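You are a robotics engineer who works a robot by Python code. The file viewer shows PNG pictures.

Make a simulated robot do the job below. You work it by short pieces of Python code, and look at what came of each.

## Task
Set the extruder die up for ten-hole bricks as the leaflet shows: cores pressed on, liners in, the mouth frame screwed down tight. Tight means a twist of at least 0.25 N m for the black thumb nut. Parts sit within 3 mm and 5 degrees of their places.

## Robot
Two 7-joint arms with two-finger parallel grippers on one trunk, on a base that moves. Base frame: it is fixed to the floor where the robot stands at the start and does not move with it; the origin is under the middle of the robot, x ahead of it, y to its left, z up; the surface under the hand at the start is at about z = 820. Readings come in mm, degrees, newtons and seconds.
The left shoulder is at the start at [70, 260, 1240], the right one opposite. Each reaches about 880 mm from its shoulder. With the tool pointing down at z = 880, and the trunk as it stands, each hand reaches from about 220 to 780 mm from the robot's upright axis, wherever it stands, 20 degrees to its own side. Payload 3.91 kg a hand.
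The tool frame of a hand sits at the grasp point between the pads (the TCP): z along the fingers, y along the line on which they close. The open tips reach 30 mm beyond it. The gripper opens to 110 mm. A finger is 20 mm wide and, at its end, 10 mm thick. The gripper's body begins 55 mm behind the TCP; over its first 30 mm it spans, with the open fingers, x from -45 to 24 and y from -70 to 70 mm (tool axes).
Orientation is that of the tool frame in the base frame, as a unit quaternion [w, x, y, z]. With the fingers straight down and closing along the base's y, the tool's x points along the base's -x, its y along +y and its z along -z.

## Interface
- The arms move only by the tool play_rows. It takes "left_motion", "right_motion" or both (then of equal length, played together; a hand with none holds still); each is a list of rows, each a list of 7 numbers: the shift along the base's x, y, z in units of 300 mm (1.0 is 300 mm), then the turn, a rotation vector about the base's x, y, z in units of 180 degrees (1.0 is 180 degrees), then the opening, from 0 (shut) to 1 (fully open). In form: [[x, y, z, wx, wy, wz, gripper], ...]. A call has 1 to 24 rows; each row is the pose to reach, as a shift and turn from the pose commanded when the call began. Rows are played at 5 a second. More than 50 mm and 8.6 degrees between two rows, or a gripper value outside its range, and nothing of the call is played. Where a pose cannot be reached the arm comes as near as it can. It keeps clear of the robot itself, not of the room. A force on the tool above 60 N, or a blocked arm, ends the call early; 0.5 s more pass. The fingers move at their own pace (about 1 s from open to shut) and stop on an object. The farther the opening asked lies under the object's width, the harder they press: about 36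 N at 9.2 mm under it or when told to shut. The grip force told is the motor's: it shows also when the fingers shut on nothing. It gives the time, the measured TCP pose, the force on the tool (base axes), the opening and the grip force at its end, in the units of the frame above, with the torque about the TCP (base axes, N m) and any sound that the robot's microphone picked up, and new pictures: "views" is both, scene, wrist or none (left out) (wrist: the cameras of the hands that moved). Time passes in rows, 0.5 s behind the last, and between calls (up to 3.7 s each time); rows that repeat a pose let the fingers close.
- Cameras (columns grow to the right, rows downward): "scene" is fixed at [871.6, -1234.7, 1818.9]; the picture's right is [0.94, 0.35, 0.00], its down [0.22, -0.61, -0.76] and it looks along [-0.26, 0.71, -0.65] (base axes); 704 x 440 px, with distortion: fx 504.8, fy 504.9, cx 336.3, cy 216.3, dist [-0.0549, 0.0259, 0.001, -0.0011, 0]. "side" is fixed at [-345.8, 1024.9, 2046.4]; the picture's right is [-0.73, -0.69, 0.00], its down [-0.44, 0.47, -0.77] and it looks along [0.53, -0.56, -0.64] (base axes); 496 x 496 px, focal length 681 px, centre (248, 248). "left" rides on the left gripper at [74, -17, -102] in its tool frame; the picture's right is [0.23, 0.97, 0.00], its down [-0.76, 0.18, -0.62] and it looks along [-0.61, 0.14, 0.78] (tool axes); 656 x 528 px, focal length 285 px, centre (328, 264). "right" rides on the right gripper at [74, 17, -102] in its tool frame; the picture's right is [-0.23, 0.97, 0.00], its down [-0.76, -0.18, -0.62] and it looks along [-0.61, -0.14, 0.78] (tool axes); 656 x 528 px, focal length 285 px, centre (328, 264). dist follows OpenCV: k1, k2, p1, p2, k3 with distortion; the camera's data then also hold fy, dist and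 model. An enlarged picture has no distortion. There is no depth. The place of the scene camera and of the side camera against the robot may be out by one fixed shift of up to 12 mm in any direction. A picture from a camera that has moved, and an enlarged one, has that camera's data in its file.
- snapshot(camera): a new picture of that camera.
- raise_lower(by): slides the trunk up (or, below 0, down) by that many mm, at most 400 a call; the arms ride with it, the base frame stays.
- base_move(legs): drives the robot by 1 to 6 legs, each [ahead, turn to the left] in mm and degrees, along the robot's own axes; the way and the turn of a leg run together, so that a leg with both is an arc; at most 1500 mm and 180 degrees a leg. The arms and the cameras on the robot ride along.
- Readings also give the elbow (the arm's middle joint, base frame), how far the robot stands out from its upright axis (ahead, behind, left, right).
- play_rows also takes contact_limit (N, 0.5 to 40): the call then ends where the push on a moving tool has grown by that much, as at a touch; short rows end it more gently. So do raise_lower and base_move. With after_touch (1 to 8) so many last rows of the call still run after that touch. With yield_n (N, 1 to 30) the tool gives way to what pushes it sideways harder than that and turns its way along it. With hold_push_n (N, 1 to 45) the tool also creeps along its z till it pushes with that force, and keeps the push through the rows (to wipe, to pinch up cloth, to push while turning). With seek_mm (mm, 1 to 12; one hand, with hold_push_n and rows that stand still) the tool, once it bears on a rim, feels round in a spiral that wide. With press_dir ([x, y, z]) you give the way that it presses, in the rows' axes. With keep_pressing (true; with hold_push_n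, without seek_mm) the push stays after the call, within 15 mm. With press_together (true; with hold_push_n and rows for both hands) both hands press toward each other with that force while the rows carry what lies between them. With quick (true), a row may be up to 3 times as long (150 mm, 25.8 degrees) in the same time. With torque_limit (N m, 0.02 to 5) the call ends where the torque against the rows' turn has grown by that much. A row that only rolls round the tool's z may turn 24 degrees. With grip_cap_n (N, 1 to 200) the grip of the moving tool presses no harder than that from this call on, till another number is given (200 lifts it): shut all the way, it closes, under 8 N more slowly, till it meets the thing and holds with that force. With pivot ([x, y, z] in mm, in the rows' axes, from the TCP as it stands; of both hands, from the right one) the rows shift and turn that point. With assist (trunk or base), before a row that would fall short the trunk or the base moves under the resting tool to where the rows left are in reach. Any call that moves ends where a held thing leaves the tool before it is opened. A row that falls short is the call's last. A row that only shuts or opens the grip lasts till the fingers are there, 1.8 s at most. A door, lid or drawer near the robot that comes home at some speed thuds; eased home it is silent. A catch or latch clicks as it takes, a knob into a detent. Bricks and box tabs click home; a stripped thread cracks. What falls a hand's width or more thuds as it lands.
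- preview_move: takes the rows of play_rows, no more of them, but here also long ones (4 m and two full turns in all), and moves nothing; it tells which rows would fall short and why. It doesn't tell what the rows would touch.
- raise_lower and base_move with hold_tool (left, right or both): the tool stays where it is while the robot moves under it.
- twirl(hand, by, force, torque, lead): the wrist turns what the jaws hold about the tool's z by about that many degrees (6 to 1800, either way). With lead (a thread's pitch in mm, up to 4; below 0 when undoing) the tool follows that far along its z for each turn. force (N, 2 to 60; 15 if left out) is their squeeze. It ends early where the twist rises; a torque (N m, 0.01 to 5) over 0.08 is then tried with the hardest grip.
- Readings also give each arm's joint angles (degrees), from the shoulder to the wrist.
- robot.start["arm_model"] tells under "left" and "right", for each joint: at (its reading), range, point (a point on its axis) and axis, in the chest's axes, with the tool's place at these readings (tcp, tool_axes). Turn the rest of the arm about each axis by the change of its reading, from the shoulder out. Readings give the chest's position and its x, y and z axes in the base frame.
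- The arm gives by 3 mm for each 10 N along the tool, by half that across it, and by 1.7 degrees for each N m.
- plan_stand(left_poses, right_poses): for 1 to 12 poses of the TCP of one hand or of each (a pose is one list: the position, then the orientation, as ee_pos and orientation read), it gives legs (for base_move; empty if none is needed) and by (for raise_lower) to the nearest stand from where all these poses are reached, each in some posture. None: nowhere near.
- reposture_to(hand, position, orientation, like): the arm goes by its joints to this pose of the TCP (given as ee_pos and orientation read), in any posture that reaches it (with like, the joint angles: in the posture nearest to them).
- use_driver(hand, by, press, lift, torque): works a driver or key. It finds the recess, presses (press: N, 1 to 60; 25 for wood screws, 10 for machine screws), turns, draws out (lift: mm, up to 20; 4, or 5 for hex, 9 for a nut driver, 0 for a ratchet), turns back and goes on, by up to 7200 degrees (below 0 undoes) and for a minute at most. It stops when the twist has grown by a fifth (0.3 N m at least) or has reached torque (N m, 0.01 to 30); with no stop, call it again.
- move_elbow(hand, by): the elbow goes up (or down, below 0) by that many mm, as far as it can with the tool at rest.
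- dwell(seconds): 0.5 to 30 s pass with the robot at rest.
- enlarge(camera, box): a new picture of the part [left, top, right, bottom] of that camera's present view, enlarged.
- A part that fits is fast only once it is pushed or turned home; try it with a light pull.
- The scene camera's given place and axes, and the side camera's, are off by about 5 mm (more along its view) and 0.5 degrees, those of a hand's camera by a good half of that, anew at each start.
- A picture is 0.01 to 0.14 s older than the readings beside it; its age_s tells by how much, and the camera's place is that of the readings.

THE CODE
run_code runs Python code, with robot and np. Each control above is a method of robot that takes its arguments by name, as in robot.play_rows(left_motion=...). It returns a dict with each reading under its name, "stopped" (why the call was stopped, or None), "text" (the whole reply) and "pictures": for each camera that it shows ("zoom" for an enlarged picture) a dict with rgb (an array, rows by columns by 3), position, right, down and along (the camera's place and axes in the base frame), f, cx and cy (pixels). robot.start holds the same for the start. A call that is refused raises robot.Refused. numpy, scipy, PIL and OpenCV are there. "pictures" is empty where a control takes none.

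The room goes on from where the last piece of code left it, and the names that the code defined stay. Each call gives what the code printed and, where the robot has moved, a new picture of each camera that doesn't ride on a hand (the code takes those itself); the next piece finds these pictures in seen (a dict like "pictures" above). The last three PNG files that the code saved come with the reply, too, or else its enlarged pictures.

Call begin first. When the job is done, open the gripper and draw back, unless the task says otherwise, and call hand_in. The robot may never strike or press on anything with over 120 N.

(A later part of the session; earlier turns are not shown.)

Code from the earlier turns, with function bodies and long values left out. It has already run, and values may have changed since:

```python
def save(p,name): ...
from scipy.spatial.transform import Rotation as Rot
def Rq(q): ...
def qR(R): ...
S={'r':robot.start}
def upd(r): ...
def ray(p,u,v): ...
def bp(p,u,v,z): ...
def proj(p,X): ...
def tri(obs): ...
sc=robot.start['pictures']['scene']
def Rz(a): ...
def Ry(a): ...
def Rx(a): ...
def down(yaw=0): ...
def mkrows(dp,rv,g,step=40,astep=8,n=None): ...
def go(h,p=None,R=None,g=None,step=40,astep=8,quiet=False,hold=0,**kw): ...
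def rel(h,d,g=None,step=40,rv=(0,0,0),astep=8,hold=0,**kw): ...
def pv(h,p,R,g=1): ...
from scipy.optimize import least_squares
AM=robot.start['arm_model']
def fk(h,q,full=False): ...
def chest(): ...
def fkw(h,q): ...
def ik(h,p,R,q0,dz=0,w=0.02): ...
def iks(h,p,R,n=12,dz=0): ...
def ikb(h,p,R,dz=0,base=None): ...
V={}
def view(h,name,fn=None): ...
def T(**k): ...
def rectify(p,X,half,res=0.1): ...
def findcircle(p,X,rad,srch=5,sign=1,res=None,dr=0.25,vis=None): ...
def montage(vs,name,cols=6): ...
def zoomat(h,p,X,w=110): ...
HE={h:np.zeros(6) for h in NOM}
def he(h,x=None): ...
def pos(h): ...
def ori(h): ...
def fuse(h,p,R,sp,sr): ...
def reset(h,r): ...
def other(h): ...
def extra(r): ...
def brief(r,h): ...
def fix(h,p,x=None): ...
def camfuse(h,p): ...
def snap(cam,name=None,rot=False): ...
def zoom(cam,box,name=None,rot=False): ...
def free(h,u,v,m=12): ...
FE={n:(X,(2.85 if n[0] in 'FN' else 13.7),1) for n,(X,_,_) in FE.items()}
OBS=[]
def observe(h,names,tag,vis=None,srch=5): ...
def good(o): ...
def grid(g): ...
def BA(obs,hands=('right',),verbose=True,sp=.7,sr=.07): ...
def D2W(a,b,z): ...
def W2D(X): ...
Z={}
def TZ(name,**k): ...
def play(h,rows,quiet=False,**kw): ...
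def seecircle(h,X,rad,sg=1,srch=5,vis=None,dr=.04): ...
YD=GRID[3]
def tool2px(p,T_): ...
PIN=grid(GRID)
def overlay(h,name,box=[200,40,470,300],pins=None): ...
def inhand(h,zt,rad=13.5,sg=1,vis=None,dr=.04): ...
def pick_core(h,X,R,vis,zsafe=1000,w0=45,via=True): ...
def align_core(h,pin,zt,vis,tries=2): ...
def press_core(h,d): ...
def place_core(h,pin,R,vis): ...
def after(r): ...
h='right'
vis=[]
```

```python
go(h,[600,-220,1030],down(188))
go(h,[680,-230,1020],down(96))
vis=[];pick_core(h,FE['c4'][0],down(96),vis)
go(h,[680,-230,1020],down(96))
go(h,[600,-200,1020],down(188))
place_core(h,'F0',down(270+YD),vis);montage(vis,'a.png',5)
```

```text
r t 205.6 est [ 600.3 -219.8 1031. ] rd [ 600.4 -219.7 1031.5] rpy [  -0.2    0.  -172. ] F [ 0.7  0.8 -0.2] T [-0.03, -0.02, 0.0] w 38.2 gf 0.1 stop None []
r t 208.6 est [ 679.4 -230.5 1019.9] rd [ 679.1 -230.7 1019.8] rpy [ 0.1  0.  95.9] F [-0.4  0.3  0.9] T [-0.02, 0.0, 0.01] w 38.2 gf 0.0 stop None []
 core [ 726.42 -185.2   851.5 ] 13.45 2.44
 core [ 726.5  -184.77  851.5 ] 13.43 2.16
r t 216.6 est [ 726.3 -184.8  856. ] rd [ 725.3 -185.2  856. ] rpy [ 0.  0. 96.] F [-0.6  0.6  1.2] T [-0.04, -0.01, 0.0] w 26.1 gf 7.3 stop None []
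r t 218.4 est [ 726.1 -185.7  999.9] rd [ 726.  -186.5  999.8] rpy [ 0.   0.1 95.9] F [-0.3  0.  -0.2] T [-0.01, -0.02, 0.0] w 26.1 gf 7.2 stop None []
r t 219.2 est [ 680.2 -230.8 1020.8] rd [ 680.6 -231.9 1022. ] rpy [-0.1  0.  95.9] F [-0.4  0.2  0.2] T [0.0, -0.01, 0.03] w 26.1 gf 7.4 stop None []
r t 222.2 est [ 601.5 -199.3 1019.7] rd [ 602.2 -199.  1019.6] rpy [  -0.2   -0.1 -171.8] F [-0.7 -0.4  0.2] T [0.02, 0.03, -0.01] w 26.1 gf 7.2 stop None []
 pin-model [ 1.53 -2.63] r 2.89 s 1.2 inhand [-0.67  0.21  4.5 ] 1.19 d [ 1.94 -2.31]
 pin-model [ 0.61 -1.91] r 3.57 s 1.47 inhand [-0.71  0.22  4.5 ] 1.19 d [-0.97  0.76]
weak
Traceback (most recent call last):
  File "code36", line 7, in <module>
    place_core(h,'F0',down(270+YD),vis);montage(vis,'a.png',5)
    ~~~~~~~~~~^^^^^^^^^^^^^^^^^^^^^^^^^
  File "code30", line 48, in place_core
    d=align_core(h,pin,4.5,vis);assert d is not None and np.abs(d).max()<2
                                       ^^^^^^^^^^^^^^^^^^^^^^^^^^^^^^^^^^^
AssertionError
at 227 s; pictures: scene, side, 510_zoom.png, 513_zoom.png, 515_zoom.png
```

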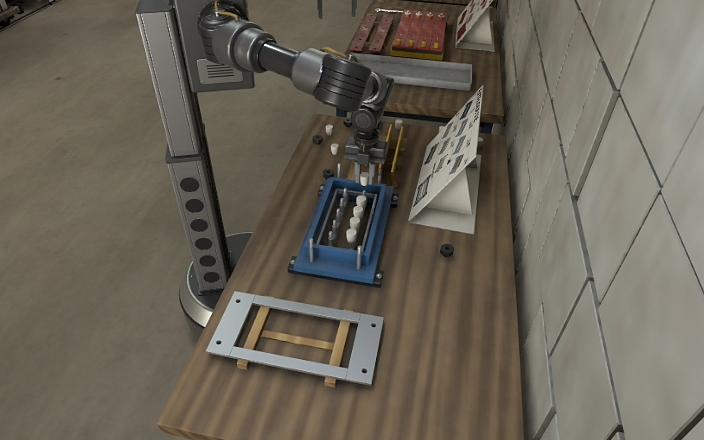

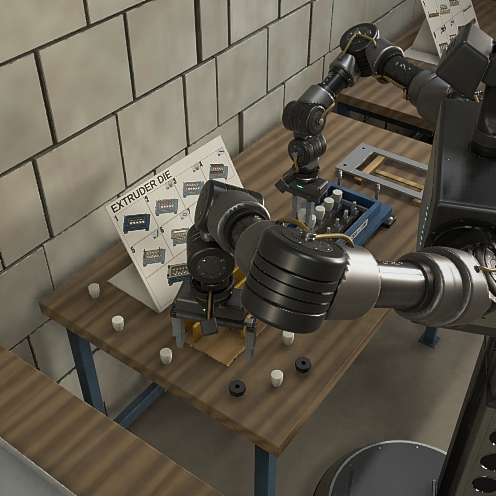

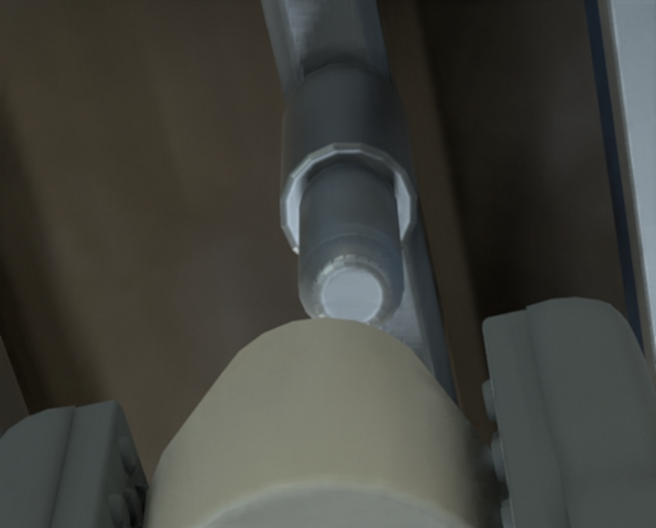

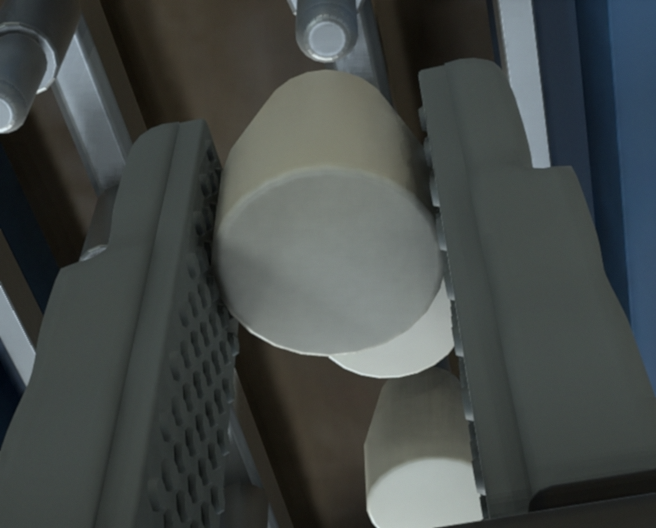

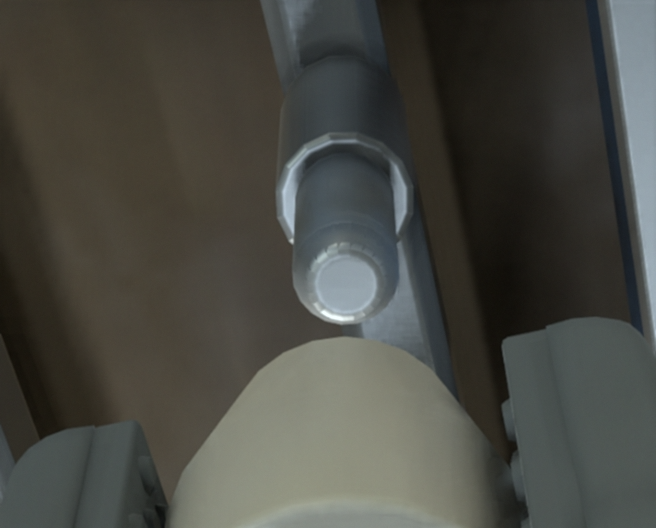

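```python
def align_core(h,pin,zt,vis,tries=3):
    X=PIN[pin]
    for i in range(tries):
        o,_,s1=inhand(h,zt,vis=vis if i==0 else None);C=pos(h)+ori(h).apply(o)
        Yp,rr,s2=seecircle(h,X,2.9,srch=4,vis=vis)
        d=(Yp-C)[:2];print(' pin-model',(Yp-X)[:2],'r',round(rr,2),'s',round(s2,2),'inhand',o,round(s1,2),'d',d)
        if s2<1.1 or not 2.6<rr<3.8 or s1<0.9: print('weak');return None
        if np.abs(d).max()<1.0 or i==tries-1: return d*0.7
        rel(h,[d[0]*.7,d[1]*.7,0],hold=2,quiet=True)
press_core(h,[-.7,.5])
overlay(h,'a.png')
```

```text
r t 230.3 est [ 541.1 -113.7  924.3] rd [ 542.  -113.6  924.6] rpy [  0.1  -0.  -81.8] F [2.1 2.3 0.9] T [0.01, -0.06, -0.01] w 26.1 gf 7.4 stop None []
r t 233.9 est [ 541.6 -113.9  918.6] rd [ 542.3 -113.6  919.7] rpy [  0.2  -0.  -81.8] F [3.9 1.9 8.3] T [0.04, -0.05, 0.0] w 26.1 gf 7.2 stop None ['heard: snap']
r t 233.9 est [ 541.6 -113.9  918.6] rd [ 542.3 -113.6  919.7] rpy [  0.2  -0.  -81.8] F [3.9 1.9 8.3] T [0.04, -0.05, 0.0] w 26.1 gf 7.2 stop None ['heard: snap']
 pull [3.8, 2.7, -8.2] 0.09999999999990905
r t 239.8 est [ 541.5 -113.8 1000.5] rd [ 540.4 -114.1 1002.3] rpy [  0.2   0.  -81.8] F [-0.1 -0.4 -0.4] T [-0.01, -0.01, 0.03] w 38.2 gf 0.0 stop None []
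at 240 s; pictures: scene, side, a.png
```

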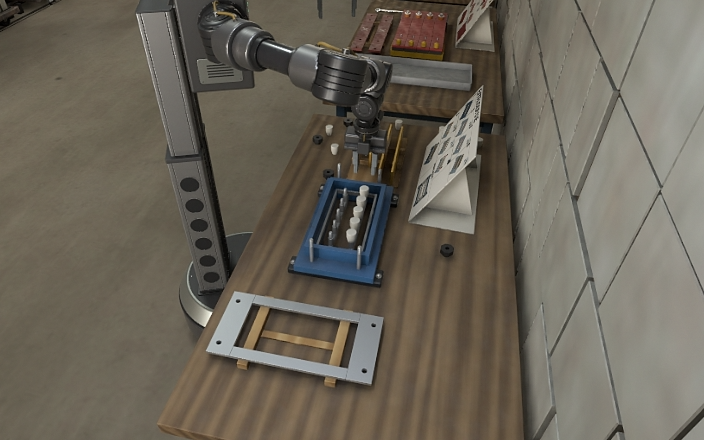

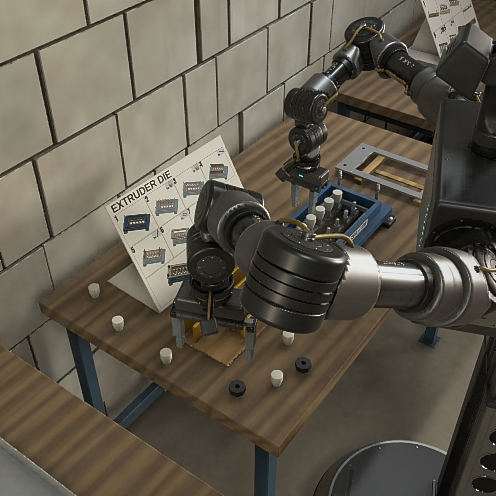

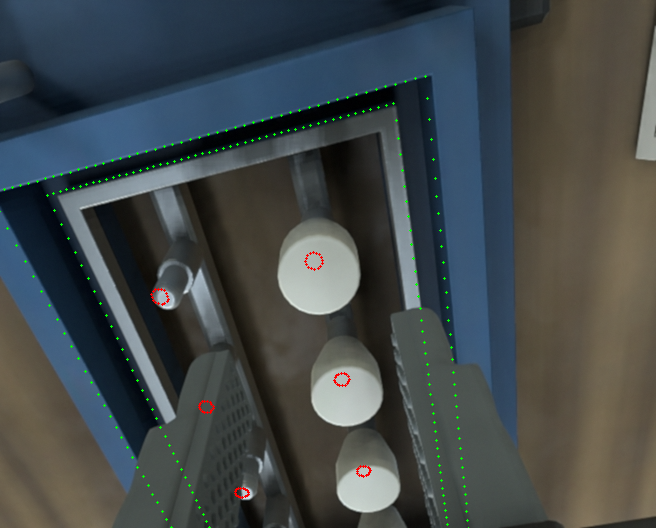

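```python
go('right',[545,-125,1150],down(225),g=1)
r=after(robot.base_move(legs=[[0,-30]]))
h='left'
go(h,[430,300,1100],down(270),g=1,hold=2)
Z['l1']=snap(h,'a.png')
go(h,[440,300,1080],down(180),hold=2)
Z['l2']=snap(h,'b.png')
go(h,[450,300,1080],down(90),hold=2)
Z['l3']=snap(h,'c.png');print(S['r']['left_joint angles'])
```

```text
r t 241.6 est [ 544.6 -125.6 1150.5] rd [ 544.3 -126.  1150.8] rpy [  -0.    -0.2 -135. ] F [0.3 0.9 0.7] T [0.02, -0.04, -0.02] w 110.1 gf 0.1 stop None []
base [-0.5, 2.2, -0.4] chest [-0.2, -1.0, 1343.2] stop None []
l t 243.9 est [ 452.4  320.9 1200.2] rd [ 452.4  320.9 1200.2] rpy [  0.    0.  -90.6] F [ 0.2 -1.1  0.3] T [0.04, 0.02, -0.02] w 109.5 gf 0.1 stop None []
r t 243.9 est [ 406.8 -384.  1150.8] rd [ 406.8 -384.  1150.8] rpy [  -0.    -0.1 -165.4] F [ 0.3 -0.1  0.3] T [0.02, 0.02, -0.01] w 110.1 gf 0.1 stop None []
l t 245.2 est [ 429.5  299.5 1099.2] rd [ 429.2  299.2 1098.7] rpy [  0.   0. -90.] F [-0.2  0.4  0.5] T [0.04, 0.02, -0.02] w 109.5 gf 0.1 stop None []
l t 248.0 est [ 440.8  301.1 1080.3] rd [ 441.3  301.7 1080.5] rpy [  0.1  -0.2 180. ] F [-0.3  0.1 -0.4] T [-0.03, 0.0, 0.01] w 109.5 gf 0.0 stop None []
l t 250.9 est [ 449.8  300.1 1079.6] rd [ 449.7  300.2 1079.3] rpy [ 0.  -0.  89.9] F [-0.4  0.5  0.4] T [0.03, 0.0, 0.01] w 109.5 gf 0.1 stop None []
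[111.9, 43.0, -123.6, 121.8, -66.3, 4.3, -104.4]
at 251 s; pictures: scene, side, a.png, b.png, c.png
```

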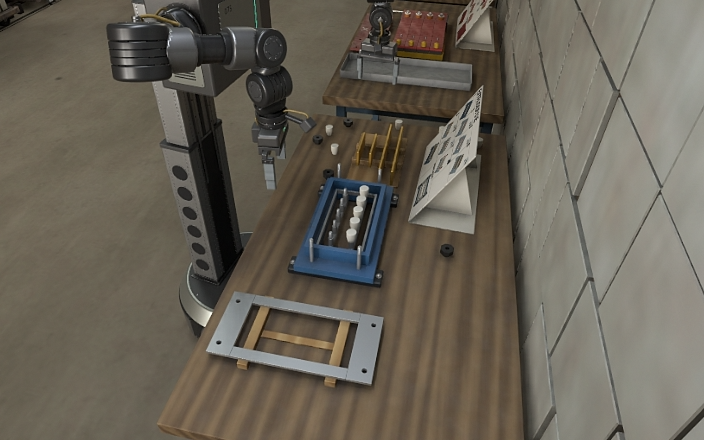

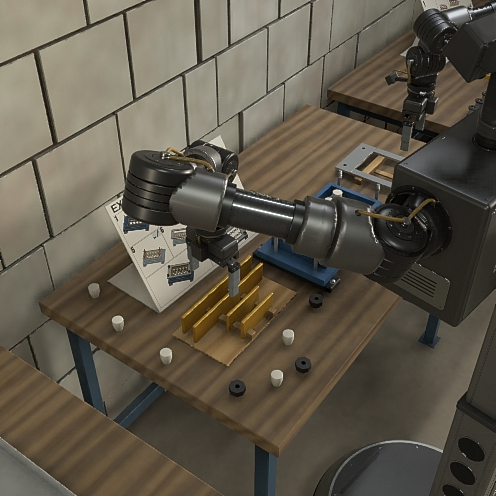

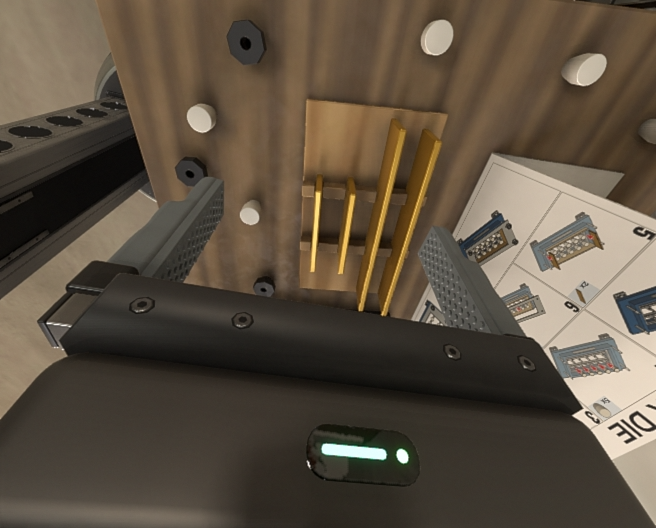

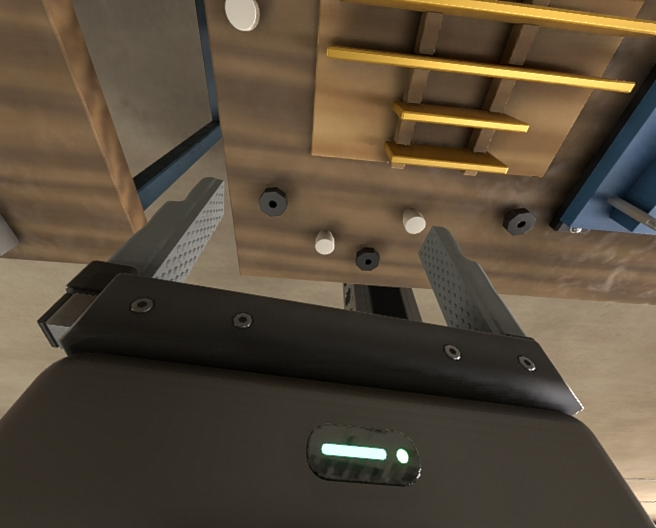

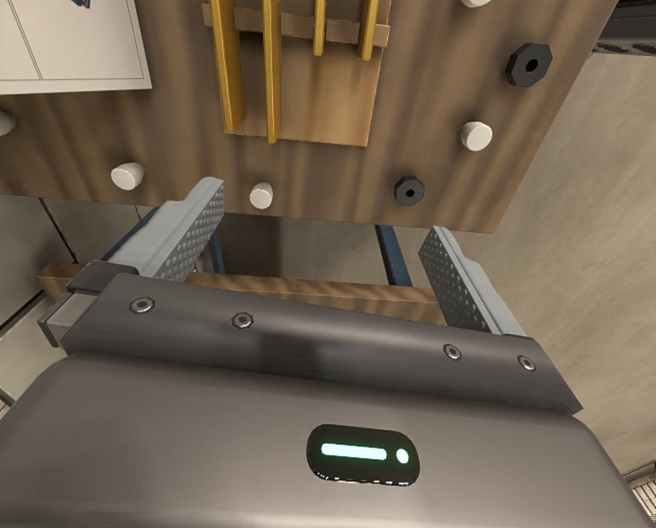

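```python
def bpz(**k):
    z=k.pop('z');a=np.array([bp(Z[n],*uv,z) for n,uv in k.items()]);print(a.round(1).tolist());return a.mean(0)
FE['c6']=(bpz(l1=(200,118),l2=(324,246),l3=(478,136),z=851.5),13.6,1)
FE['c7']=(bpz(l1=(249,214),l2=(414,226),z=851.5),13.6,1)
FE['c8']=(bpz(l1=(438,38),l2=(240,14),l3=(261,197),z=851.5),13.6,1)
FE['c9']=(bpz(l1=(592,68),l3=(124,178),z=851.5),13.6,1)
FE['c10']=(bp(V['l1'],578,130,851.5),13.6,1);print(FE['c10'])
FE['n2']=(bpz(l1=(189,171),l2=(368,261),l3=(531,65),z=843),5.4,-1)
FE['n3']=(bpz(l1=(263,289),l2=(521,224),z=843),5.4,-1)
FE['n4']=(bpz(l1=(245,43),l2=(272,204),l3=(410,193),z=843),5.4,-1)
LN=['c6','c7','c8','c9','c10','n2','n3','n4']
vis=[]
for i,(P_,R_) in enumerate([([400,290,1040],down(90)),([380,280,1020],Rx(-20)*down(135)),([350,280,1000],down(180)),([380,280,1020],Ry(20)*down(180)),([380,290,1020],Rx(20)*down(225)),([380,280,1020],down(270)),([560,330,1080],Ry(-20)*down(270))]):
    r=go('left',P_,R_,hold=3);observe('left',LN,'L%d'%i,vis,srch=9)
montage(vis,'a.png',10)
```

```text
[[289.9, 272.9, 851.5], [288.0, 271.1, 851.5], [287.8, 271.8, 851.5]]
[[350.1, 163.8, 851.5], [347.3, 160.7, 851.5]]
[[515.8, 397.3, 851.5], [512.2, 396.4, 851.5], [511.9, 397.2, 851.5]]
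[[678.8, 410.9, 851.5], [672.8, 409.4, 851.5]]
(array([811.6 , 381.77, 851.5 ]), 13.6, 1)
[[270.5, 203.6, 843.0], [270.3, 199.1, 843.0], [268.4, 202.7, 843.0]]
[[380.8, 17.3, 843.0], [379.3, 15.3, 843.0]]
[[333.4, 350.7, 843.0], [331.9, 350.4, 843.0], [330.0, 353.6, 843.0]]
l t 252.1 est [ 400.1  289.8 1040. ] rd [ 400.3  289.5 1039.9] rpy [ 0.1  0.1 90.1] F [-1.3 -0.1  0.8] T [-0.01, 0.0, -0.06] w 109.5 gf 0.1 stop None []
l t 254.2 est [ 380.1  279.7 1019.9] rd [ 380.3  279.3 1019.7] rpy [ 14.4  14.1 136.8] F [ 0.7 -0.2  0. ] T [0.0, 0.01, -0.02] w 109.5 gf 0.2 stop None []
l t 256.3 est [ 349.8  280.2 1000.2] rd [ 349.6  280.4 1000.4] rpy [  -0.     0.1 -180. ] F [-0.5  0.3 -0.8] T [0.02, -0.01, 0.04] w 109.5 gf 0.0 stop None []
l t 257.6 est [ 379.7  279.8 1019.9] rd [ 379.1  279.3 1019.7] rpy [ -0. -20. 180.] F [ 0.  -0.5  0.4] T [-0.01, 0.02, 0.03] w 109.5 gf 0.2 stop None []
l t 259.9 est [ 380.3  289.7 1019.7] rd [ 380.6  289.4 1019.4] rpy [ -14.4   14.  -136.7] F [-0.1 -0.4 -0.3] T [0.02, 0.02, -0.03] w 109.5 gf 0.0 stop None []
l t 261.9 est [ 380.4  280.2 1020.3] rd [ 381.   280.4 1020.6] rpy [ -0.   0. -90.] F [-0.1 -0.2 -0.5] T [-0.03, -0.02, 0.02] w 109.5 gf 0.0 stop None []
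l t 263.6 est [ 559.6  330.7 1078.5] rd [ 559.4  331.1 1077.7] rpy [ 19.9  -0.1 -90.3] F [1.1 0.7 1. ] T [0.04, 0.03, -0.01] w 109.5 gf 0.0 stop None []
at 264 s; pictures: scene, side, a.png
```

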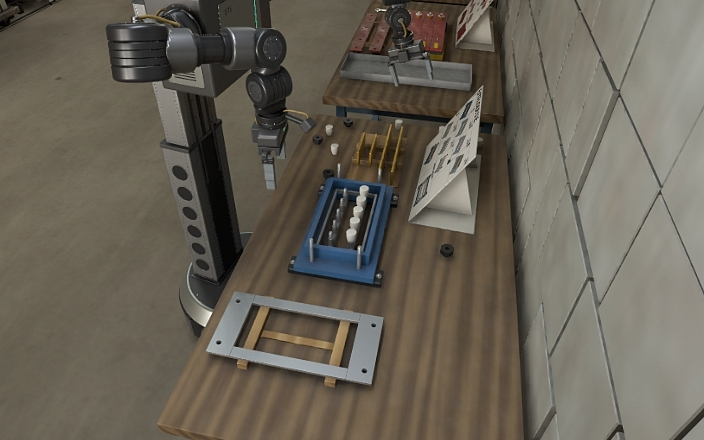

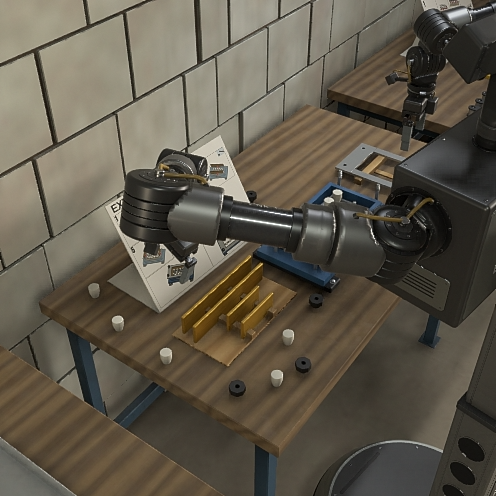

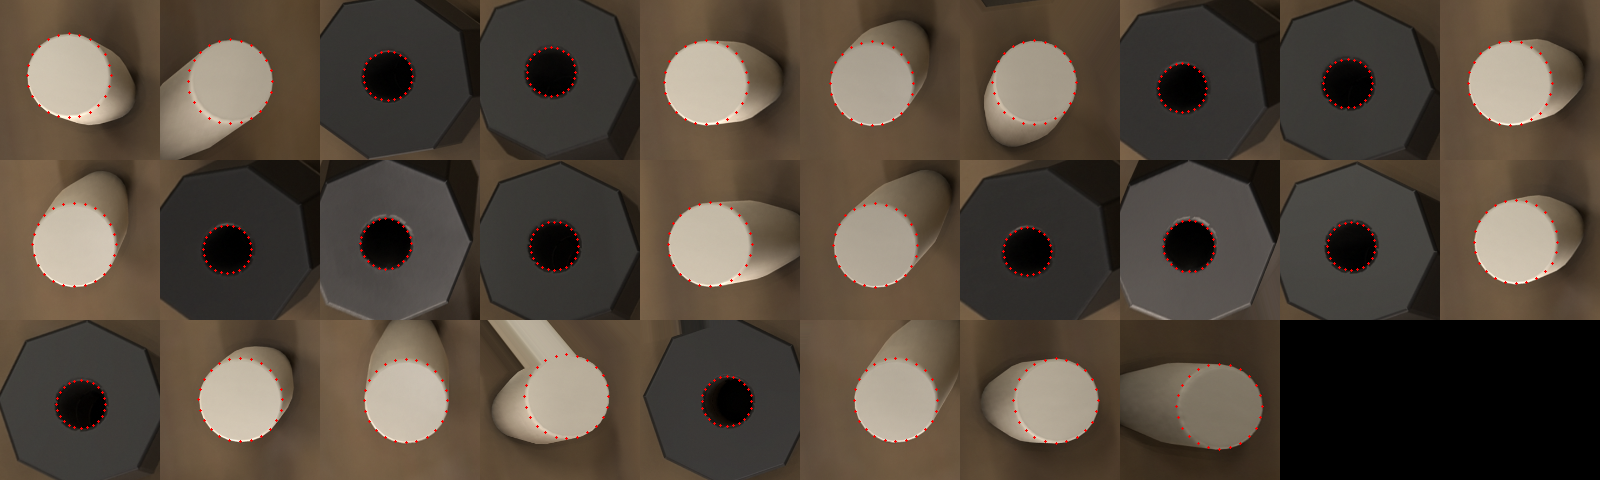

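```python
H,g,P=BA([o for o in OBS if good(o) and o['h']=='left'],hands=('left',),verbose=2,sp=.5)
HE.update(H)
for n in LN: FE[n]=(P[n],)+FE[n][1:]
def ikh(h,p,R,head,zc,bx=0,by=0):
    Rh=Rz(head);pl=Rh.inv().apply(np.array(p,float)-[bx,by,0]);Rl=Rh.inv()*R
    rg=np.array(AM[h]['range']);mid=rg.mean(1);half=(rg[:,1]-rg[:,0])/2;c=np.array([0,0,zc])
    def f(q):
        P,O=fk(h,q);return np.r_[c+P-pl,5*np.degrees((Rot.from_matrix(O)*Rl.inv()).as_rotvec()),.4*((q-mid)/half)**3]
    s=least_squares(f,[100,25,-115,100,-67,5,0],bounds=(rg[:,0],rg[:,1]),max_nfev=80);q=s.x
    return (round(np.linalg.norm(s.fun[:6]),1),round(np.min(np.minimum(q-rg[:,0],rg[:,1]-q))),q.round(0).tolist())
for n,X,yaw,heads in [('c6',FE['c6'][0],270,[0,10]),('c7',FE['c7'][0],270,[0,10]),('c8',FE['c8'][0],270,[0,-40]),('c9',FE['c9'][0],270,[0,-40]),('c10',FE['c10'][0],270,[-40,-55]),('N4',PIN['N4']+[0,0,17],278,[-30,-40]),('N0',PIN['N0']+[0,0,17],278,[-30,-40])]:
    for hd in heads:
        for zc in [1340,1250]: print(n,hd,zc,ikh('left',[X[0],X[1],max(X[2],856)],down(yaw),hd,zc))
```

```text
HE {'left': array([ 1.18, -0.21, -2.93,  0.36,  0.12,  0.02])} sd [0.64 0.63 0.89 0.09 0.11 0.12]
grid [ 526.58 -211.34  903.5     8.24   56.28   48.18] [30. 30. 30. 30. 30. 30.]
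{'c10': array([813.55, 381.39, 853.4 ]), 'c6': array([285.44, 272.04, 850.27]), 'c7': array([348.38, 161.1 , 850.84]), 'c8': array([515.85, 400.  , 849.26]), 'c9': array([679.68, 411.72, 849.65]), 'n2': array([267.85, 200.7 , 842.88]), 'n3': array([378.87,  15.32, 842.24]), 'n4': array([330.89, 352.68, 842.58])}
rms 0.03952310163214325 bad []
L0 [-0.23  0.06 -0.03 -0.01  0.04  0.04]
L1 [ 0.25  0.19 -0.08 -0.   -0.03 -0.04]
L2 [ 0.04 -0.01 -0.09 -0.   -0.03  0.11]
L3 [-0.02 -0.14  0.03  0.01  0.02 -0.04]
L4 [ 0.22  0.05  0.01  0.   -0.01  0.  ]
L5 [-0.12 -0.2  -0.05 -0.01  0.02 -0.03]
L6 [-0.14  0.05  0.21  0.01  0.01 -0.06]
c6 0 1340 (np.float64(0.0), 17, [66.0, 42.0, -117.0, 127.0, -64.0, -39.0, 80.0])
c6 0 1250 (np.float64(0.0), 2, [87.0, 37.0, -128.0, 142.0, -64.0, -33.0, 98.0])
c6 10 1340 (np.float64(0.0), 20, [71.0, 31.0, -118.0, 120.0, -64.0, -33.0, 76.0])
c6 10 1250 (np.float64(0.0), 10, [88.0, 28.0, -125.0, 134.0, -64.0, -25.0, 91.0])
c7 0 1340 (np.float64(0.0), 20, [73.0, 20.0, -119.0, 115.0, -64.0, -29.0, 92.0])
c7 0 1250 (np.float64(0.0), 16, [89.0, 18.0, -123.0, 128.0, -63.0, -21.0, 106.0])
c7 10 1340 (np.float64(0.0), 20, [74.0, 11.0, -119.0, 106.0, -64.0, -23.0, 84.0])
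c7 10 1250 (np.float64(0.0), 21, [89.0, 9.0, -121.0, 119.0, -63.0, -15.0, 97.0])
c8 0 1340 (np.float64(0.0), 23, [71.0, 45.0, -104.0, 78.0, -61.0, -7.0, 33.0])
c8 0 1250 (np.float64(0.0), 20, [87.0, 48.0, -114.0, 90.0, -64.0, -2.0, 42.0])
c8 -40 1340 (np.float64(0.0), 42, [2.0, 96.0, -77.0, 102.0, -15.0, -6.0, 43.0])
c8 -40 1250 (np.float64(0.0), 32, [57.0, 110.0, -106.0, 112.0, -42.0, -6.0, 38.0])
c9 0 1340 (np.float64(17.0), 0, [72.0, 13.0, -147.0, 15.0, -39.0, 45.0, 36.0])
c9 0 1250 (np.float64(0.0), 2, [84.0, 15.0, -145.0, 25.0, -50.0, 45.0, 30.0])
c9 -40 1340 (np.float64(0.0), 39, [33.0, 82.0, -80.0, 64.0, -45.0, 13.0, 26.0])
c9 -40 1250 (np.float64(0.0), 29, [21.0, 93.0, -58.0, 75.0, -55.0, 11.0, 27.0])
c10 -40 1340 (np.float64(7.7), 0, [52.0, 55.0, -147.0, 10.0, -1.0, 59.0, 68.0])
c10 -40 1250 (np.float64(0.0), 7, [75.0, 60.0, -140.0, 21.0, -46.0, 51.0, 27.0])
c10 -55 1340 (np.float64(4.5), 8, [20.0, 68.0, -111.0, 10.0, -0.0, 59.0, 63.0])
c10 -55 1250 (np.float64(0.0), 25, [48.0, 82.0, -108.0, 27.0, -46.0, 47.0, 21.0])
N4 -30 1340 (np.float64(0.0), 5, [79.0, -18.0, -117.0, 29.0, -69.0, 14.0, 90.0])
N4 -30 1250 (np.float64(0.0), 10, [90.0, -13.0, -113.0, 47.0, -73.0, 16.0, 100.0])
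N4 -40 1340 (np.float64(0.0), 16, [81.0, 3.0, -110.0, 58.0, -68.0, 3.0, 105.0])
N4 -40 1250 (np.float64(0.0), 16, [94.0, 5.0, -114.0, 70.0, -68.0, 12.0, 115.0])
N0 -30 1340 (np.float64(0.0), 20, [85.0, 17.0, -115.0, 97.0, -64.0, -8.0, 117.0])
N0 -30 1250 (np.float64(0.0), 21, [99.0, 17.0, -118.0, 107.0, -63.0, 1.0, 126.0])
N0 -40 1340 (np.float64(0.0), 20, [84.0, 30.0, -116.0, 108.0, -64.0, -13.0, 124.0])
N0 -40 1250 (np.float64(0.0), 20, [99.0, 30.0, -119.0, 117.0, -64.0, -4.0, 132.0])
at 264 s; pictures: none, as the robot has not moved
```

```python
h='left';ZC=851
go(h,[420,220,1040],down(270),g=45/110)
vis=[];pick_core(h,FE['c7'][0],down(270),vis)
go(h,[450,200,1050],down(290))
r=after(robot.base_move(legs=[[0,-40]]))
X=PIN['N4'];R=down(270+YD)
go(h,[X[0],X[1],1000],R,hold=1);go(h,[X[0],X[1],970],R,hold=2,step=15)
d=align_core(h,'N4',4.5,vis);montage(vis,'a.png',6);overlay(h,'b.png')
```

```text
l t 265.1 est [ 421.3  220.8 1040.3] rd [ 422.1  221.2 1040.5] rpy [  0.3   0.1 -89.8] F [-0.3  0.4 -0.4] T [-0.04, -0.06, 0.0] w 45.0 gf 0.0 stop None []
 core [349.87 160.68 851.  ] 13.3 2.52
 core [348.94 162.51 851.  ] 13.25 2.28
l t 273.8 est [349.5 162.2 856.1] rd [351.3 160.8 856.5] rpy [ -0.   0. -90.] F [ 0.  -0.6  0.3] T [0.03, -0.02, 0.02] w 26.4 gf 6.3 stop None []
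l t 275.7 est [ 349.5  161.7 1000.7] rd [ 349.5  161.3 1001.2] rpy [ -0.1   0.  -89.9] F [ 0.  -0.6 -0.5] T [0.01, -0.03, 0.0] w 26.4 gf 6.7 stop None []
l t 276.7 est [ 451.   200.2 1050.7] rd [ 451.8  200.3 1051.4] rpy [ -0.1   0.1 -70. ] F [-1.3 -0.9 -1. ] T [0.01, -0.01, -0.02] w 26.4 gf 6.8 stop None []
base [-3.0, 0.4, -40.8] chest [0.9, 0.1, 1338.8] stop None []
l t 279.4 est [ 473.9 -136.9 1050.4] rd [ 473.9 -136.9 1050.4] rpy [   0.     0.3 -110.1] F [ 0.2 -0.3 -0.4] T [0.03, 0.01, 0.02] w 26.4 gf 6.8 stop None []
r t 279.4 est [  66.3 -556.7 1151.2] rd [  66.3 -556.7 1151.2] rpy [  0.1  -0.2 154.7] F [ 1.2 -0.7  0.5] T [0.03, 0.03, 0.02] w 110.1 gf 0.1 stop None []
l t 281.3 est [ 512.4 -310.6 1001.1] rd [ 512.4 -310.6 1001.5] rpy [  0.   -0.2 -81.7] F [-0.2 -0.4 -1.1] T [0.03, 0.0, 0.0] w 26.4 gf 6.8 stop None []
l t 282.3 est [ 513.  -310.   969.9] rd [ 513.6 -309.   969.8] rpy [  0.   -0.1 -81.8] F [-0.7  0.4 -0.9] T [0.0, -0.02, -0.01] w 26.4 gf 6.6 stop None []
 pin-model [-0.11  0.06] r 2.84 s 1.52 inhand [1.32 0.02 4.5 ] 1.35 d [-0.26 -2.15]
 pin-model [-0.11 -0.52] r 2.85 s 1.48 inhand [1.35 0.03 4.5 ] 1.33 d [-0.09 -0.85]
at 283 s; pictures: scene, side, a.png, b.png
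```

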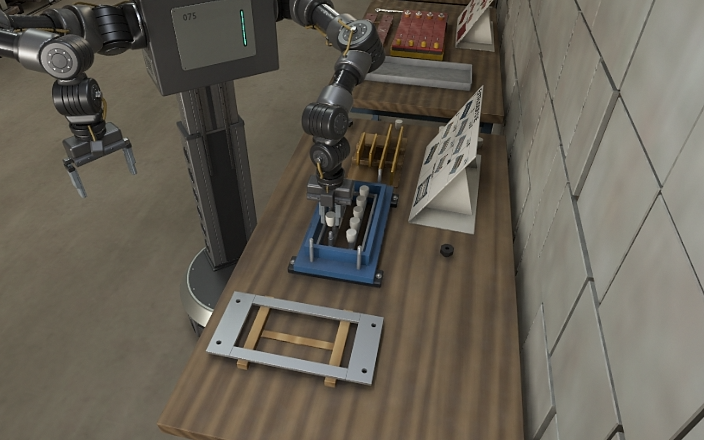

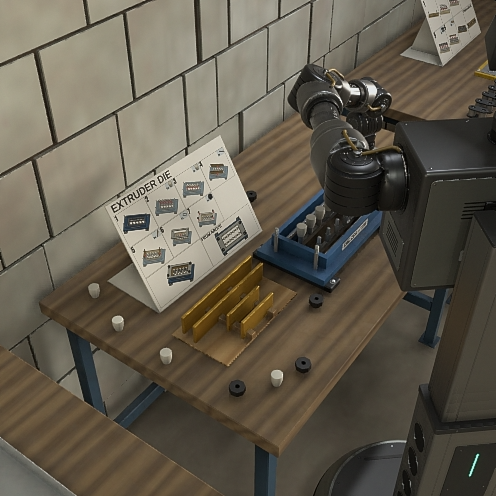

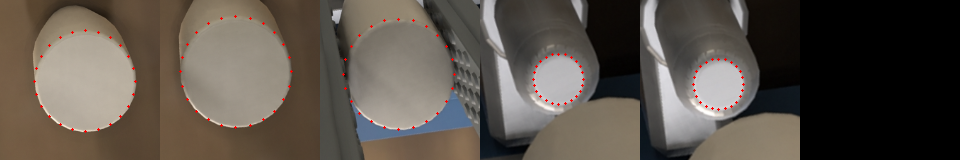

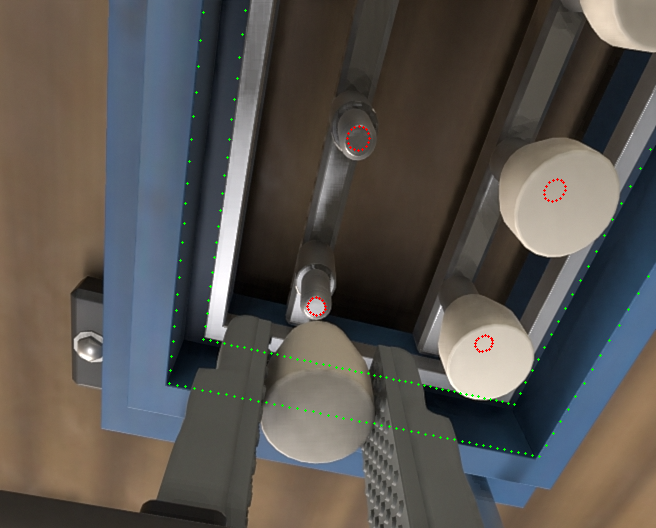

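```python
rel(h,[0,0,0],g=18/110,hold=2,grip_cap_n=13)
press_core(h,d*.6)
overlay(h,'a.png')
```

```text
l t 284.0 est [ 512.7 -311.8  970. ] rd [ 512.6 -312.   970. ] rpy [  0.    0.  -81.7] F [ 0.2 -0.1 -1.6] T [0.01, 0.0, 0.0] w 26.4 gf 10.7 stop None []
l t 287.5 est [ 512.7 -311.7  923.7] rd [ 512.7 -311.3  922. ] rpy [ -0.    0.1 -81.7] F [ 0.  -2.   0.5] T [-0.04, -0.03, -0.02] w 26.4 gf 10.0 stop None []
l t 289.2 est [ 512.9 -311.6  920.4] rd [ 513.4 -311.1  919.5] rpy [ -0.    0.2 -81.7] F [-1.2  1.8  0.9] T [0.1, 0.0, 0.03] w 26.4 gf 10.9 stop None ['heard: snap']
l t 291.9 est [ 513.4 -311.1  919.4] rd [ 513.4 -311.1  919.5] rpy [ -0.    0.2 -81.8] F [0.4 1.  9.1] T [0.08, 0.04, -0.02] w 26.4 gf 10.9 stop None []
 pull [-0.1, 1.1, -3.7] 0.0
l t 297.3 est [ 512.9 -311.3  999.5] rd [ 512.2 -311.6 1000.5] rpy [ -0.    0.2 -81.8] F [ 0.3  0.2 -0.7] T [0.03, 0.0, 0.01] w 38.1 gf 0.0 stop None []
at 297 s; pictures: scene, side, a.png
```

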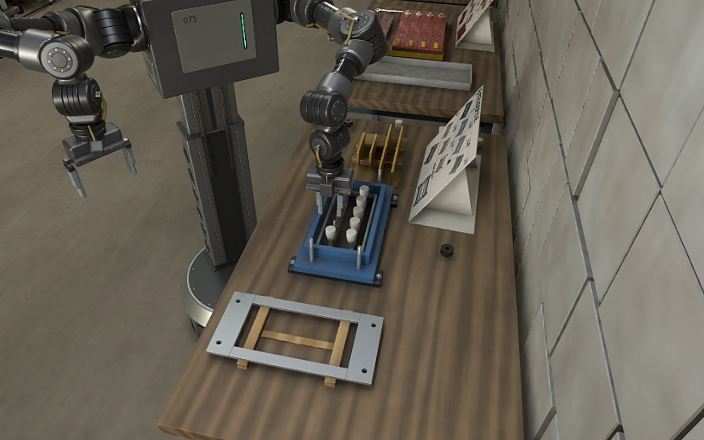

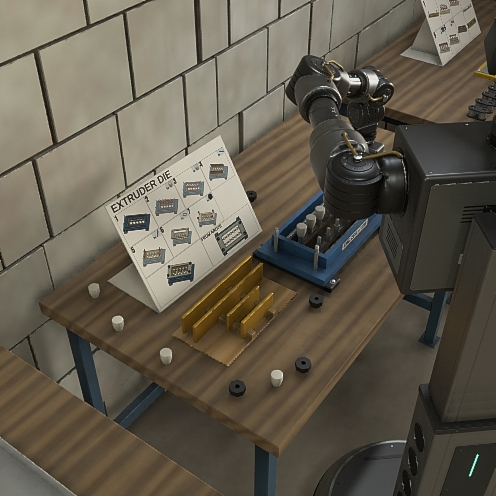

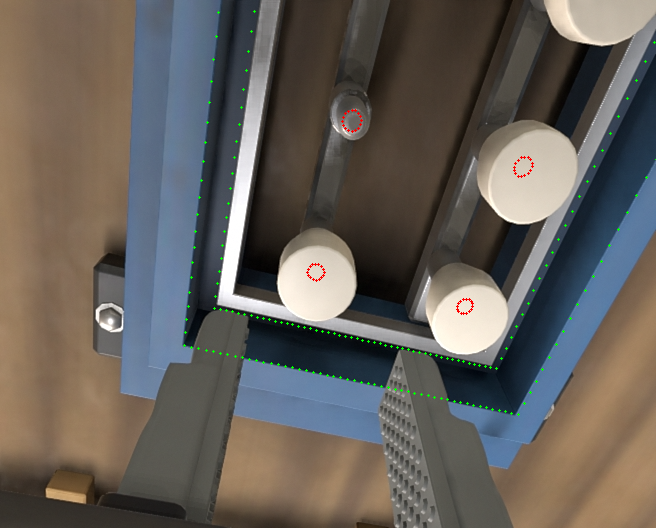

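```python
def pick_core(h,X,R,vis,zsafe=1000,w0=45,via=True):
    if via: go(h,[X[0],X[1],zsafe],R,g=w0/110,quiet=True)
    go(h,[X[0],X[1],ZC+60],R,g=w0/110,hold=2,step=30,quiet=True)
    Y,rr,s=seecircle(h,np.array([X[0],X[1],ZC]),13.5,vis=vis);print(' core',Y,round(rr,2),round(s,2))
    assert s>1.5 and 13<rr<14.1
    go(h,[Y[0],Y[1],876],R,step=15,hold=1,quiet=True)
    Y2,rr,s=seecircle(h,Y,13.5,srch=3,vis=vis);print(' core',Y2,round(rr,2),round(s,2))
    assert s>1.5 and np.abs(Y2-Y).max()<2.5
    r=go(h,[Y2[0],Y2[1],856],R,step=10,hold=1,contact_limit=5,quiet=True);assert not r['stopped']
    rel(h,[0,0,0],g=33/110,hold=1,grip_cap_n=10,quiet=True)
    rel(h,[0,0,0],g=28/110,hold=2,grip_cap_n=10,quiet=True)
    r=rel(h,[0,0,0],g=22/110,hold=3,grip_cap_n=10,quiet=True)
    r=rel(h,[0,0,0],g=18/110,hold=2,grip_cap_n=13)
    assert 24.5<r[h+'_width']<27.5
    r=rel(h,[0,0,zsafe-856],step=25,hold=1);assert 24.5<r[h+'_width']<27.5
def place_core(h,pin,R,vis):
    X=PIN[pin]
    go(h,[X[0],X[1],1000],R,hold=1,quiet=True);go(h,[X[0],X[1],971],R,hold=2,step=15,quiet=True)
    d=align_core(h,pin,5.3,vis);assert d is not None and np.abs(d).max()<2
    press_core(h,d)
ZC=850.3
go(h,[540,50,1030],down(270),g=45/110)
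r=go(h,[530,380,1030],down(270));print(r['left_joint angles'],r['left_elbow'])
vis=[];pick_core(h,FE['c8'][0],down(270),vis)
go(h,[540,50,1030],down(270))
place_core(h,'N3',down(270+YD),vis);montage(vis,'a.png',6)
```

```text
l t 300.6 est [ 538.7   51.2 1028.1] rd [ 538.    51.8 1027.1] rpy [  0.    0.  -90.1] F [-0.5  0.  -0.6] T [0.01, -0.01, 0.01] w 45.6 gf 0.0 stop None []
l t 303.6 est [ 530.8  379.6 1030.8] rd [ 531.2  379.5 1031.2] rpy [ -0.1  -0.3 -90.2] F [0.9 0.1 0.5] T [0.01, 0.02, 0.01] w 45.6 gf 0.0 stop None []
[68.0, 116.3, -90.9, 118.1, -67.0, -0.7, 41.9] [354.7, 504.9, 1390.5]
 core [516.34 399.58 850.3 ] 13.35 2.44
 core [515.44 399.91 850.3 ] 13.29 2.32
l t 313.4 est [515.3 400.1 856. ] rd [514.2 400.4 857.8] rpy [ -0.   -0.1 -90. ] F [ 0.5 -0.3  0.5] T [0.0, -0.05, 0.0] w 26.1 gf 10.9 stop None []
l t 315.3 est [515.5 401.  999.7] rd [515.6 401.9 999.5] rpy [ -0.1  -0.1 -90.1] F [0.2 0.1 0. ] T [0.02, 0.0, -0.01] w 26.1 gf 10.6 stop None []
l t 318.6 est [ 538.9   48.5 1031.6] rd [ 538.4   47.8 1032.4] rpy [ -0.1  -0.1 -90.1] F [-0.4  0.4 -0.4] T [0.01, -0.02, 0.0] w 26.1 gf 10.8 stop None []
 pin-model [1.03 0.01] r 2.87 s 1.6 inhand [-0.01 -0.09  5.3 ] 1.04 d [1.27 0.22]
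 pin-model [ 0.78 -0.52] r 2.87 s 1.63 inhand [ 0.   -0.09  5.3 ] 1.08 d [ 0.21 -0.06]
l t 326.5 est [ 506.2 -263.2  923.5] rd [ 505.2 -262.3  922.5] rpy [  0.3   0.1 -81.7] F [-1.1  0.8 -0.3] T [0.02, 0.0, -0.02] w 26.1 gf 9.9 stop None []
l t 328.3 est [ 506.2 -263.2  920.9] rd [ 506.3 -263.2  922.1] rpy [  0.3   0.1 -81.7] F [3.2 3.4 2.6] T [-0.01, 0.06, -0.01] w 26.4 gf 10.7 stop None ['heard: snap']
l t 331.0 est [ 506.3 -263.2  921.3] rd [ 506.3 -263.2  922.1] rpy [  0.4   0.1 -81.6] F [ 2.5  2.7 11.1] T [0.09, 0.0, 0.07] w 26.5 gf 11.1 stop None []
 pull [2.6, 2.0, -4.2] 0.0
l t 337.4 est [ 506.2 -263.3 1001.8] rd [ 506.1 -263.4 1002. ] rpy [  0.4   0.1 -81.6] F [ 0.3  0.4 -0.7] T [0.01, 0.0, 0.0] w 38.5 gf 0.1 stop None []
at 337 s; pictures: scene, side, a.png
```

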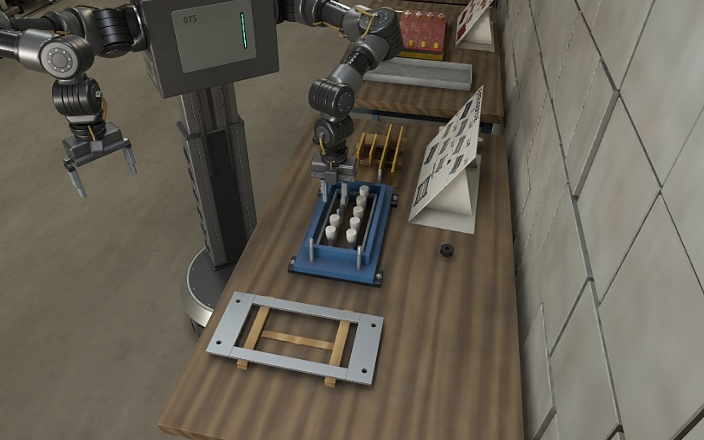

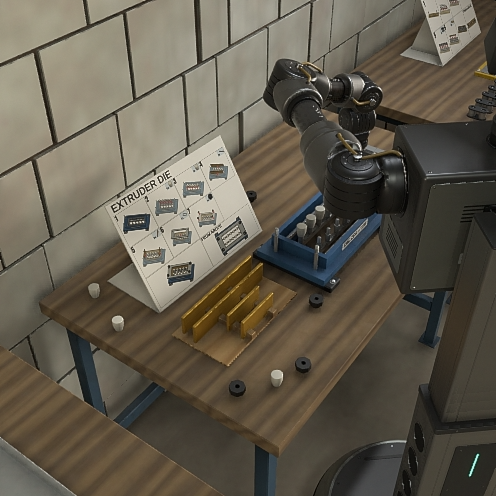

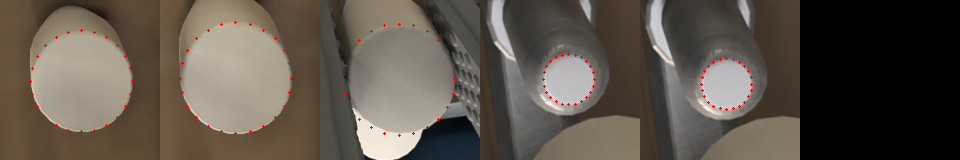

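```python
go(h,[540,50,1030],down(270),g=45/110,quiet=True)
go(h,[560,400,1030],down(270),quiet=True)
r=go(h,[680,420,1020],down(275),hold=2);print(r['left_joint angles'],r['left_elbow'])
Z['m1']=snap(h,'b.png')
vis=[];pick_core(h,FE['c9'][0],down(275),vis)
Z['m2']=snap(h)
go(h,[560,400,1030],down(270),quiet=True)
go(h,[540,50,1030],down(270))
place_core(h,'N2',down(270+YD),vis);montage(vis,'a.png',6)
```

```text
l t 345.2 est [ 680.8  421.6 1019.4] rd [ 681.5  422.8 1018.9] rpy [  0.1  -0.1 -85.2] F [0.6 0.4 0.4] T [-0.02, -0.01, 0.02] w 45.4 gf 0.0 stop None []
[60.2, 98.7, -77.7, 76.6, -73.9, 8.2, 24.8] [453.7, 452.2, 1347.5]
 core [680.11 411.63 850.3 ] 13.4 2.64
 core [678.69 410.31 850.3 ] 13.46 2.48
l t 354.4 est [678.9 410.3 855.8] rd [679.7 410.5 854.9] rpy [ -0.  -0. -85.] F [0.8 0.6 0.8] T [-0.02, 0.0, -0.04] w 26.3 gf 10.7 stop None []
l t 356.3 est [ 679.1  411.2 1000.6] rd [ 679.4  412.  1001.3] rpy [ -0.1  -0.  -84.9] F [-0.7 -0.2 -0.7] T [-0.03, 0.0, 0.04] w 26.3 gf 10.9 stop None []
l t 362.4 est [ 539.9   50.5 1030.2] rd [ 539.9   50.7 1030.3] rpy [ -0.   -0.1 -89.9] F [-0.1 -0.5 -0.4] T [0.0, 0.01, -0.05] w 26.3 gf 11.0 stop None []
l t 364.3 est [ 520.4  -73.1 1016.2] rd [ 520.4  -73.1 1016.2] rpy [  0.3   0.2 -86.5] F [ 0.5  0.9 -0.3] T [0.04, -0.01, 0.02] w 26.3 gf 11.0 stop None ['left hand out of reach, approached as far as the arm can: row 4 (row 4: joint 1, 2 at its end (1 is at the shoulder); short by 28.0 mm and 1.0 degrees)']
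l t 364.8 est [ 518.6  -73.3 1017.6] rd [ 518.6  -73.3 1017.6] rpy [ -0.3   0.  -85.9] F [ 0.   0.2 -0.5] T [0.02, 0.0, 0.01] w 26.3 gf 10.4 stop None ['left hand out of reach, approached as far as the arm can: row 1 (row 1: joint 1, 2 at its end (1 is at the shoulder); short by 13.0 mm and 0.0 degrees)']
 pin-model [-2.26  1.17] r 2.89 s 0.19 inhand [1.21 0.4  5.3 ] 1.06 d [ -22.66 -142.02]
weak
Traceback (most recent call last):
  File "code44", line 10, in <module>
    place_core(h,'N2',down(270+YD),vis);montage(vis,'a.png',6)
    ~~~~~~~~~~^^^^^^^^^^^^^^^^^^^^^^^^^
  File "code43", line 20, in place_core
    d=align_core(h,pin,5.3,vis);assert d is not None and np.abs(d).max()<2
                                       ^^^^^^^^^^^^^^^^^^^^^^^^^^^^^^^^^^^
AssertionError
at 365 s; pictures: scene, side, b.png
```

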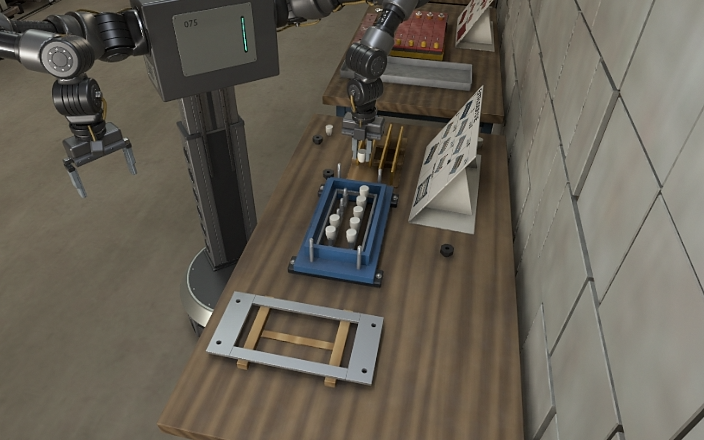

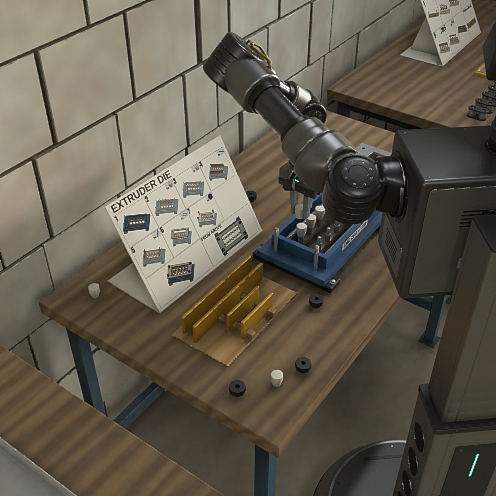

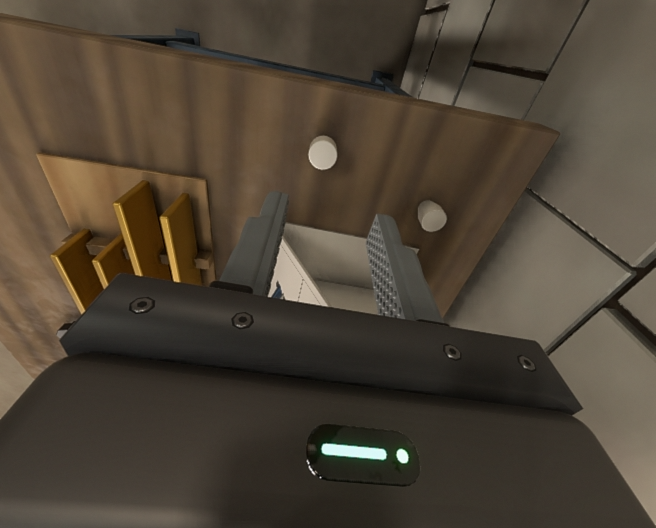

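```python
print(S['r']['left_joint angles'],S['r']['left_elbow'])
r=go(h,[500,0,1110],down(270));print(r['left_joint angles'],r['left_elbow'])
q0=np.array(r['left_joint angles'])
tgt=np.array([500,-60,1110.])
q1,e,m=ik(h,tgt,down(270),np.array([100,30,-115,105,-65,0,115.]));print(q1,e,m)
for t_ in np.linspace(0,1,9):
    P,O,pts=fkw(h,q0+(q1-q0)*t_);print(P.round(0),O[:,2],pts[3].round(0))
```

```text
[-65.9, 146.7, 40.5, 121.5, -49.5, 0.4, 124.0] [581.7, 95.6, 1437.0]
l t 366.1 est [ 501.6   -0.3 1109.2] rd [ 503.    -0.5 1108.6] rpy [ -0.   -0.  -90.2] F [ 0.1 -0.9 -0.8] T [0.02, 0.0, -0.01] w 26.3 gf 10.7 stop None []
[-46.9, 136.5, 37.7, 136.8, -55.6, 7.2, 121.7] [557.1, 192.1, 1502.3]
[ 120.01   40.83 -122.32  130.31  -66.87    9.65  125.67] 0.0008025521639092757 13.685015954464376
[ 503.   -2. 1109.] [ 0. -0. -1.] [ 556.  191. 1502.]
[ 555.   79. 1136.] [ 0.07 -0.06 -1.  ] [ 516.  303. 1510.]
[ 559.  128. 1124.] [ 0.05 -0.17 -0.98] [ 484.  388. 1464.]
[ 539.  122. 1089.] [-0.05 -0.32 -0.94] [ 475.  428. 1388.]
[ 509.   69. 1060.] [-0.18 -0.44 -0.88] [ 496.  415. 1314.]
[ 476.    1. 1052.] [-0.31 -0.46 -0.83] [ 537.  359. 1275.]
[ 451.  -50. 1059.] [-0.37 -0.36 -0.86] [ 578.  280. 1289.]
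[ 455.  -70. 1074.] [-0.27 -0.19 -0.95] [ 597.  203. 1357.]
[ 500.  -60. 1110.] [-0.  0. -1.] [ 577.  148. 1461.]
at 366 s; pictures: scene, side
```

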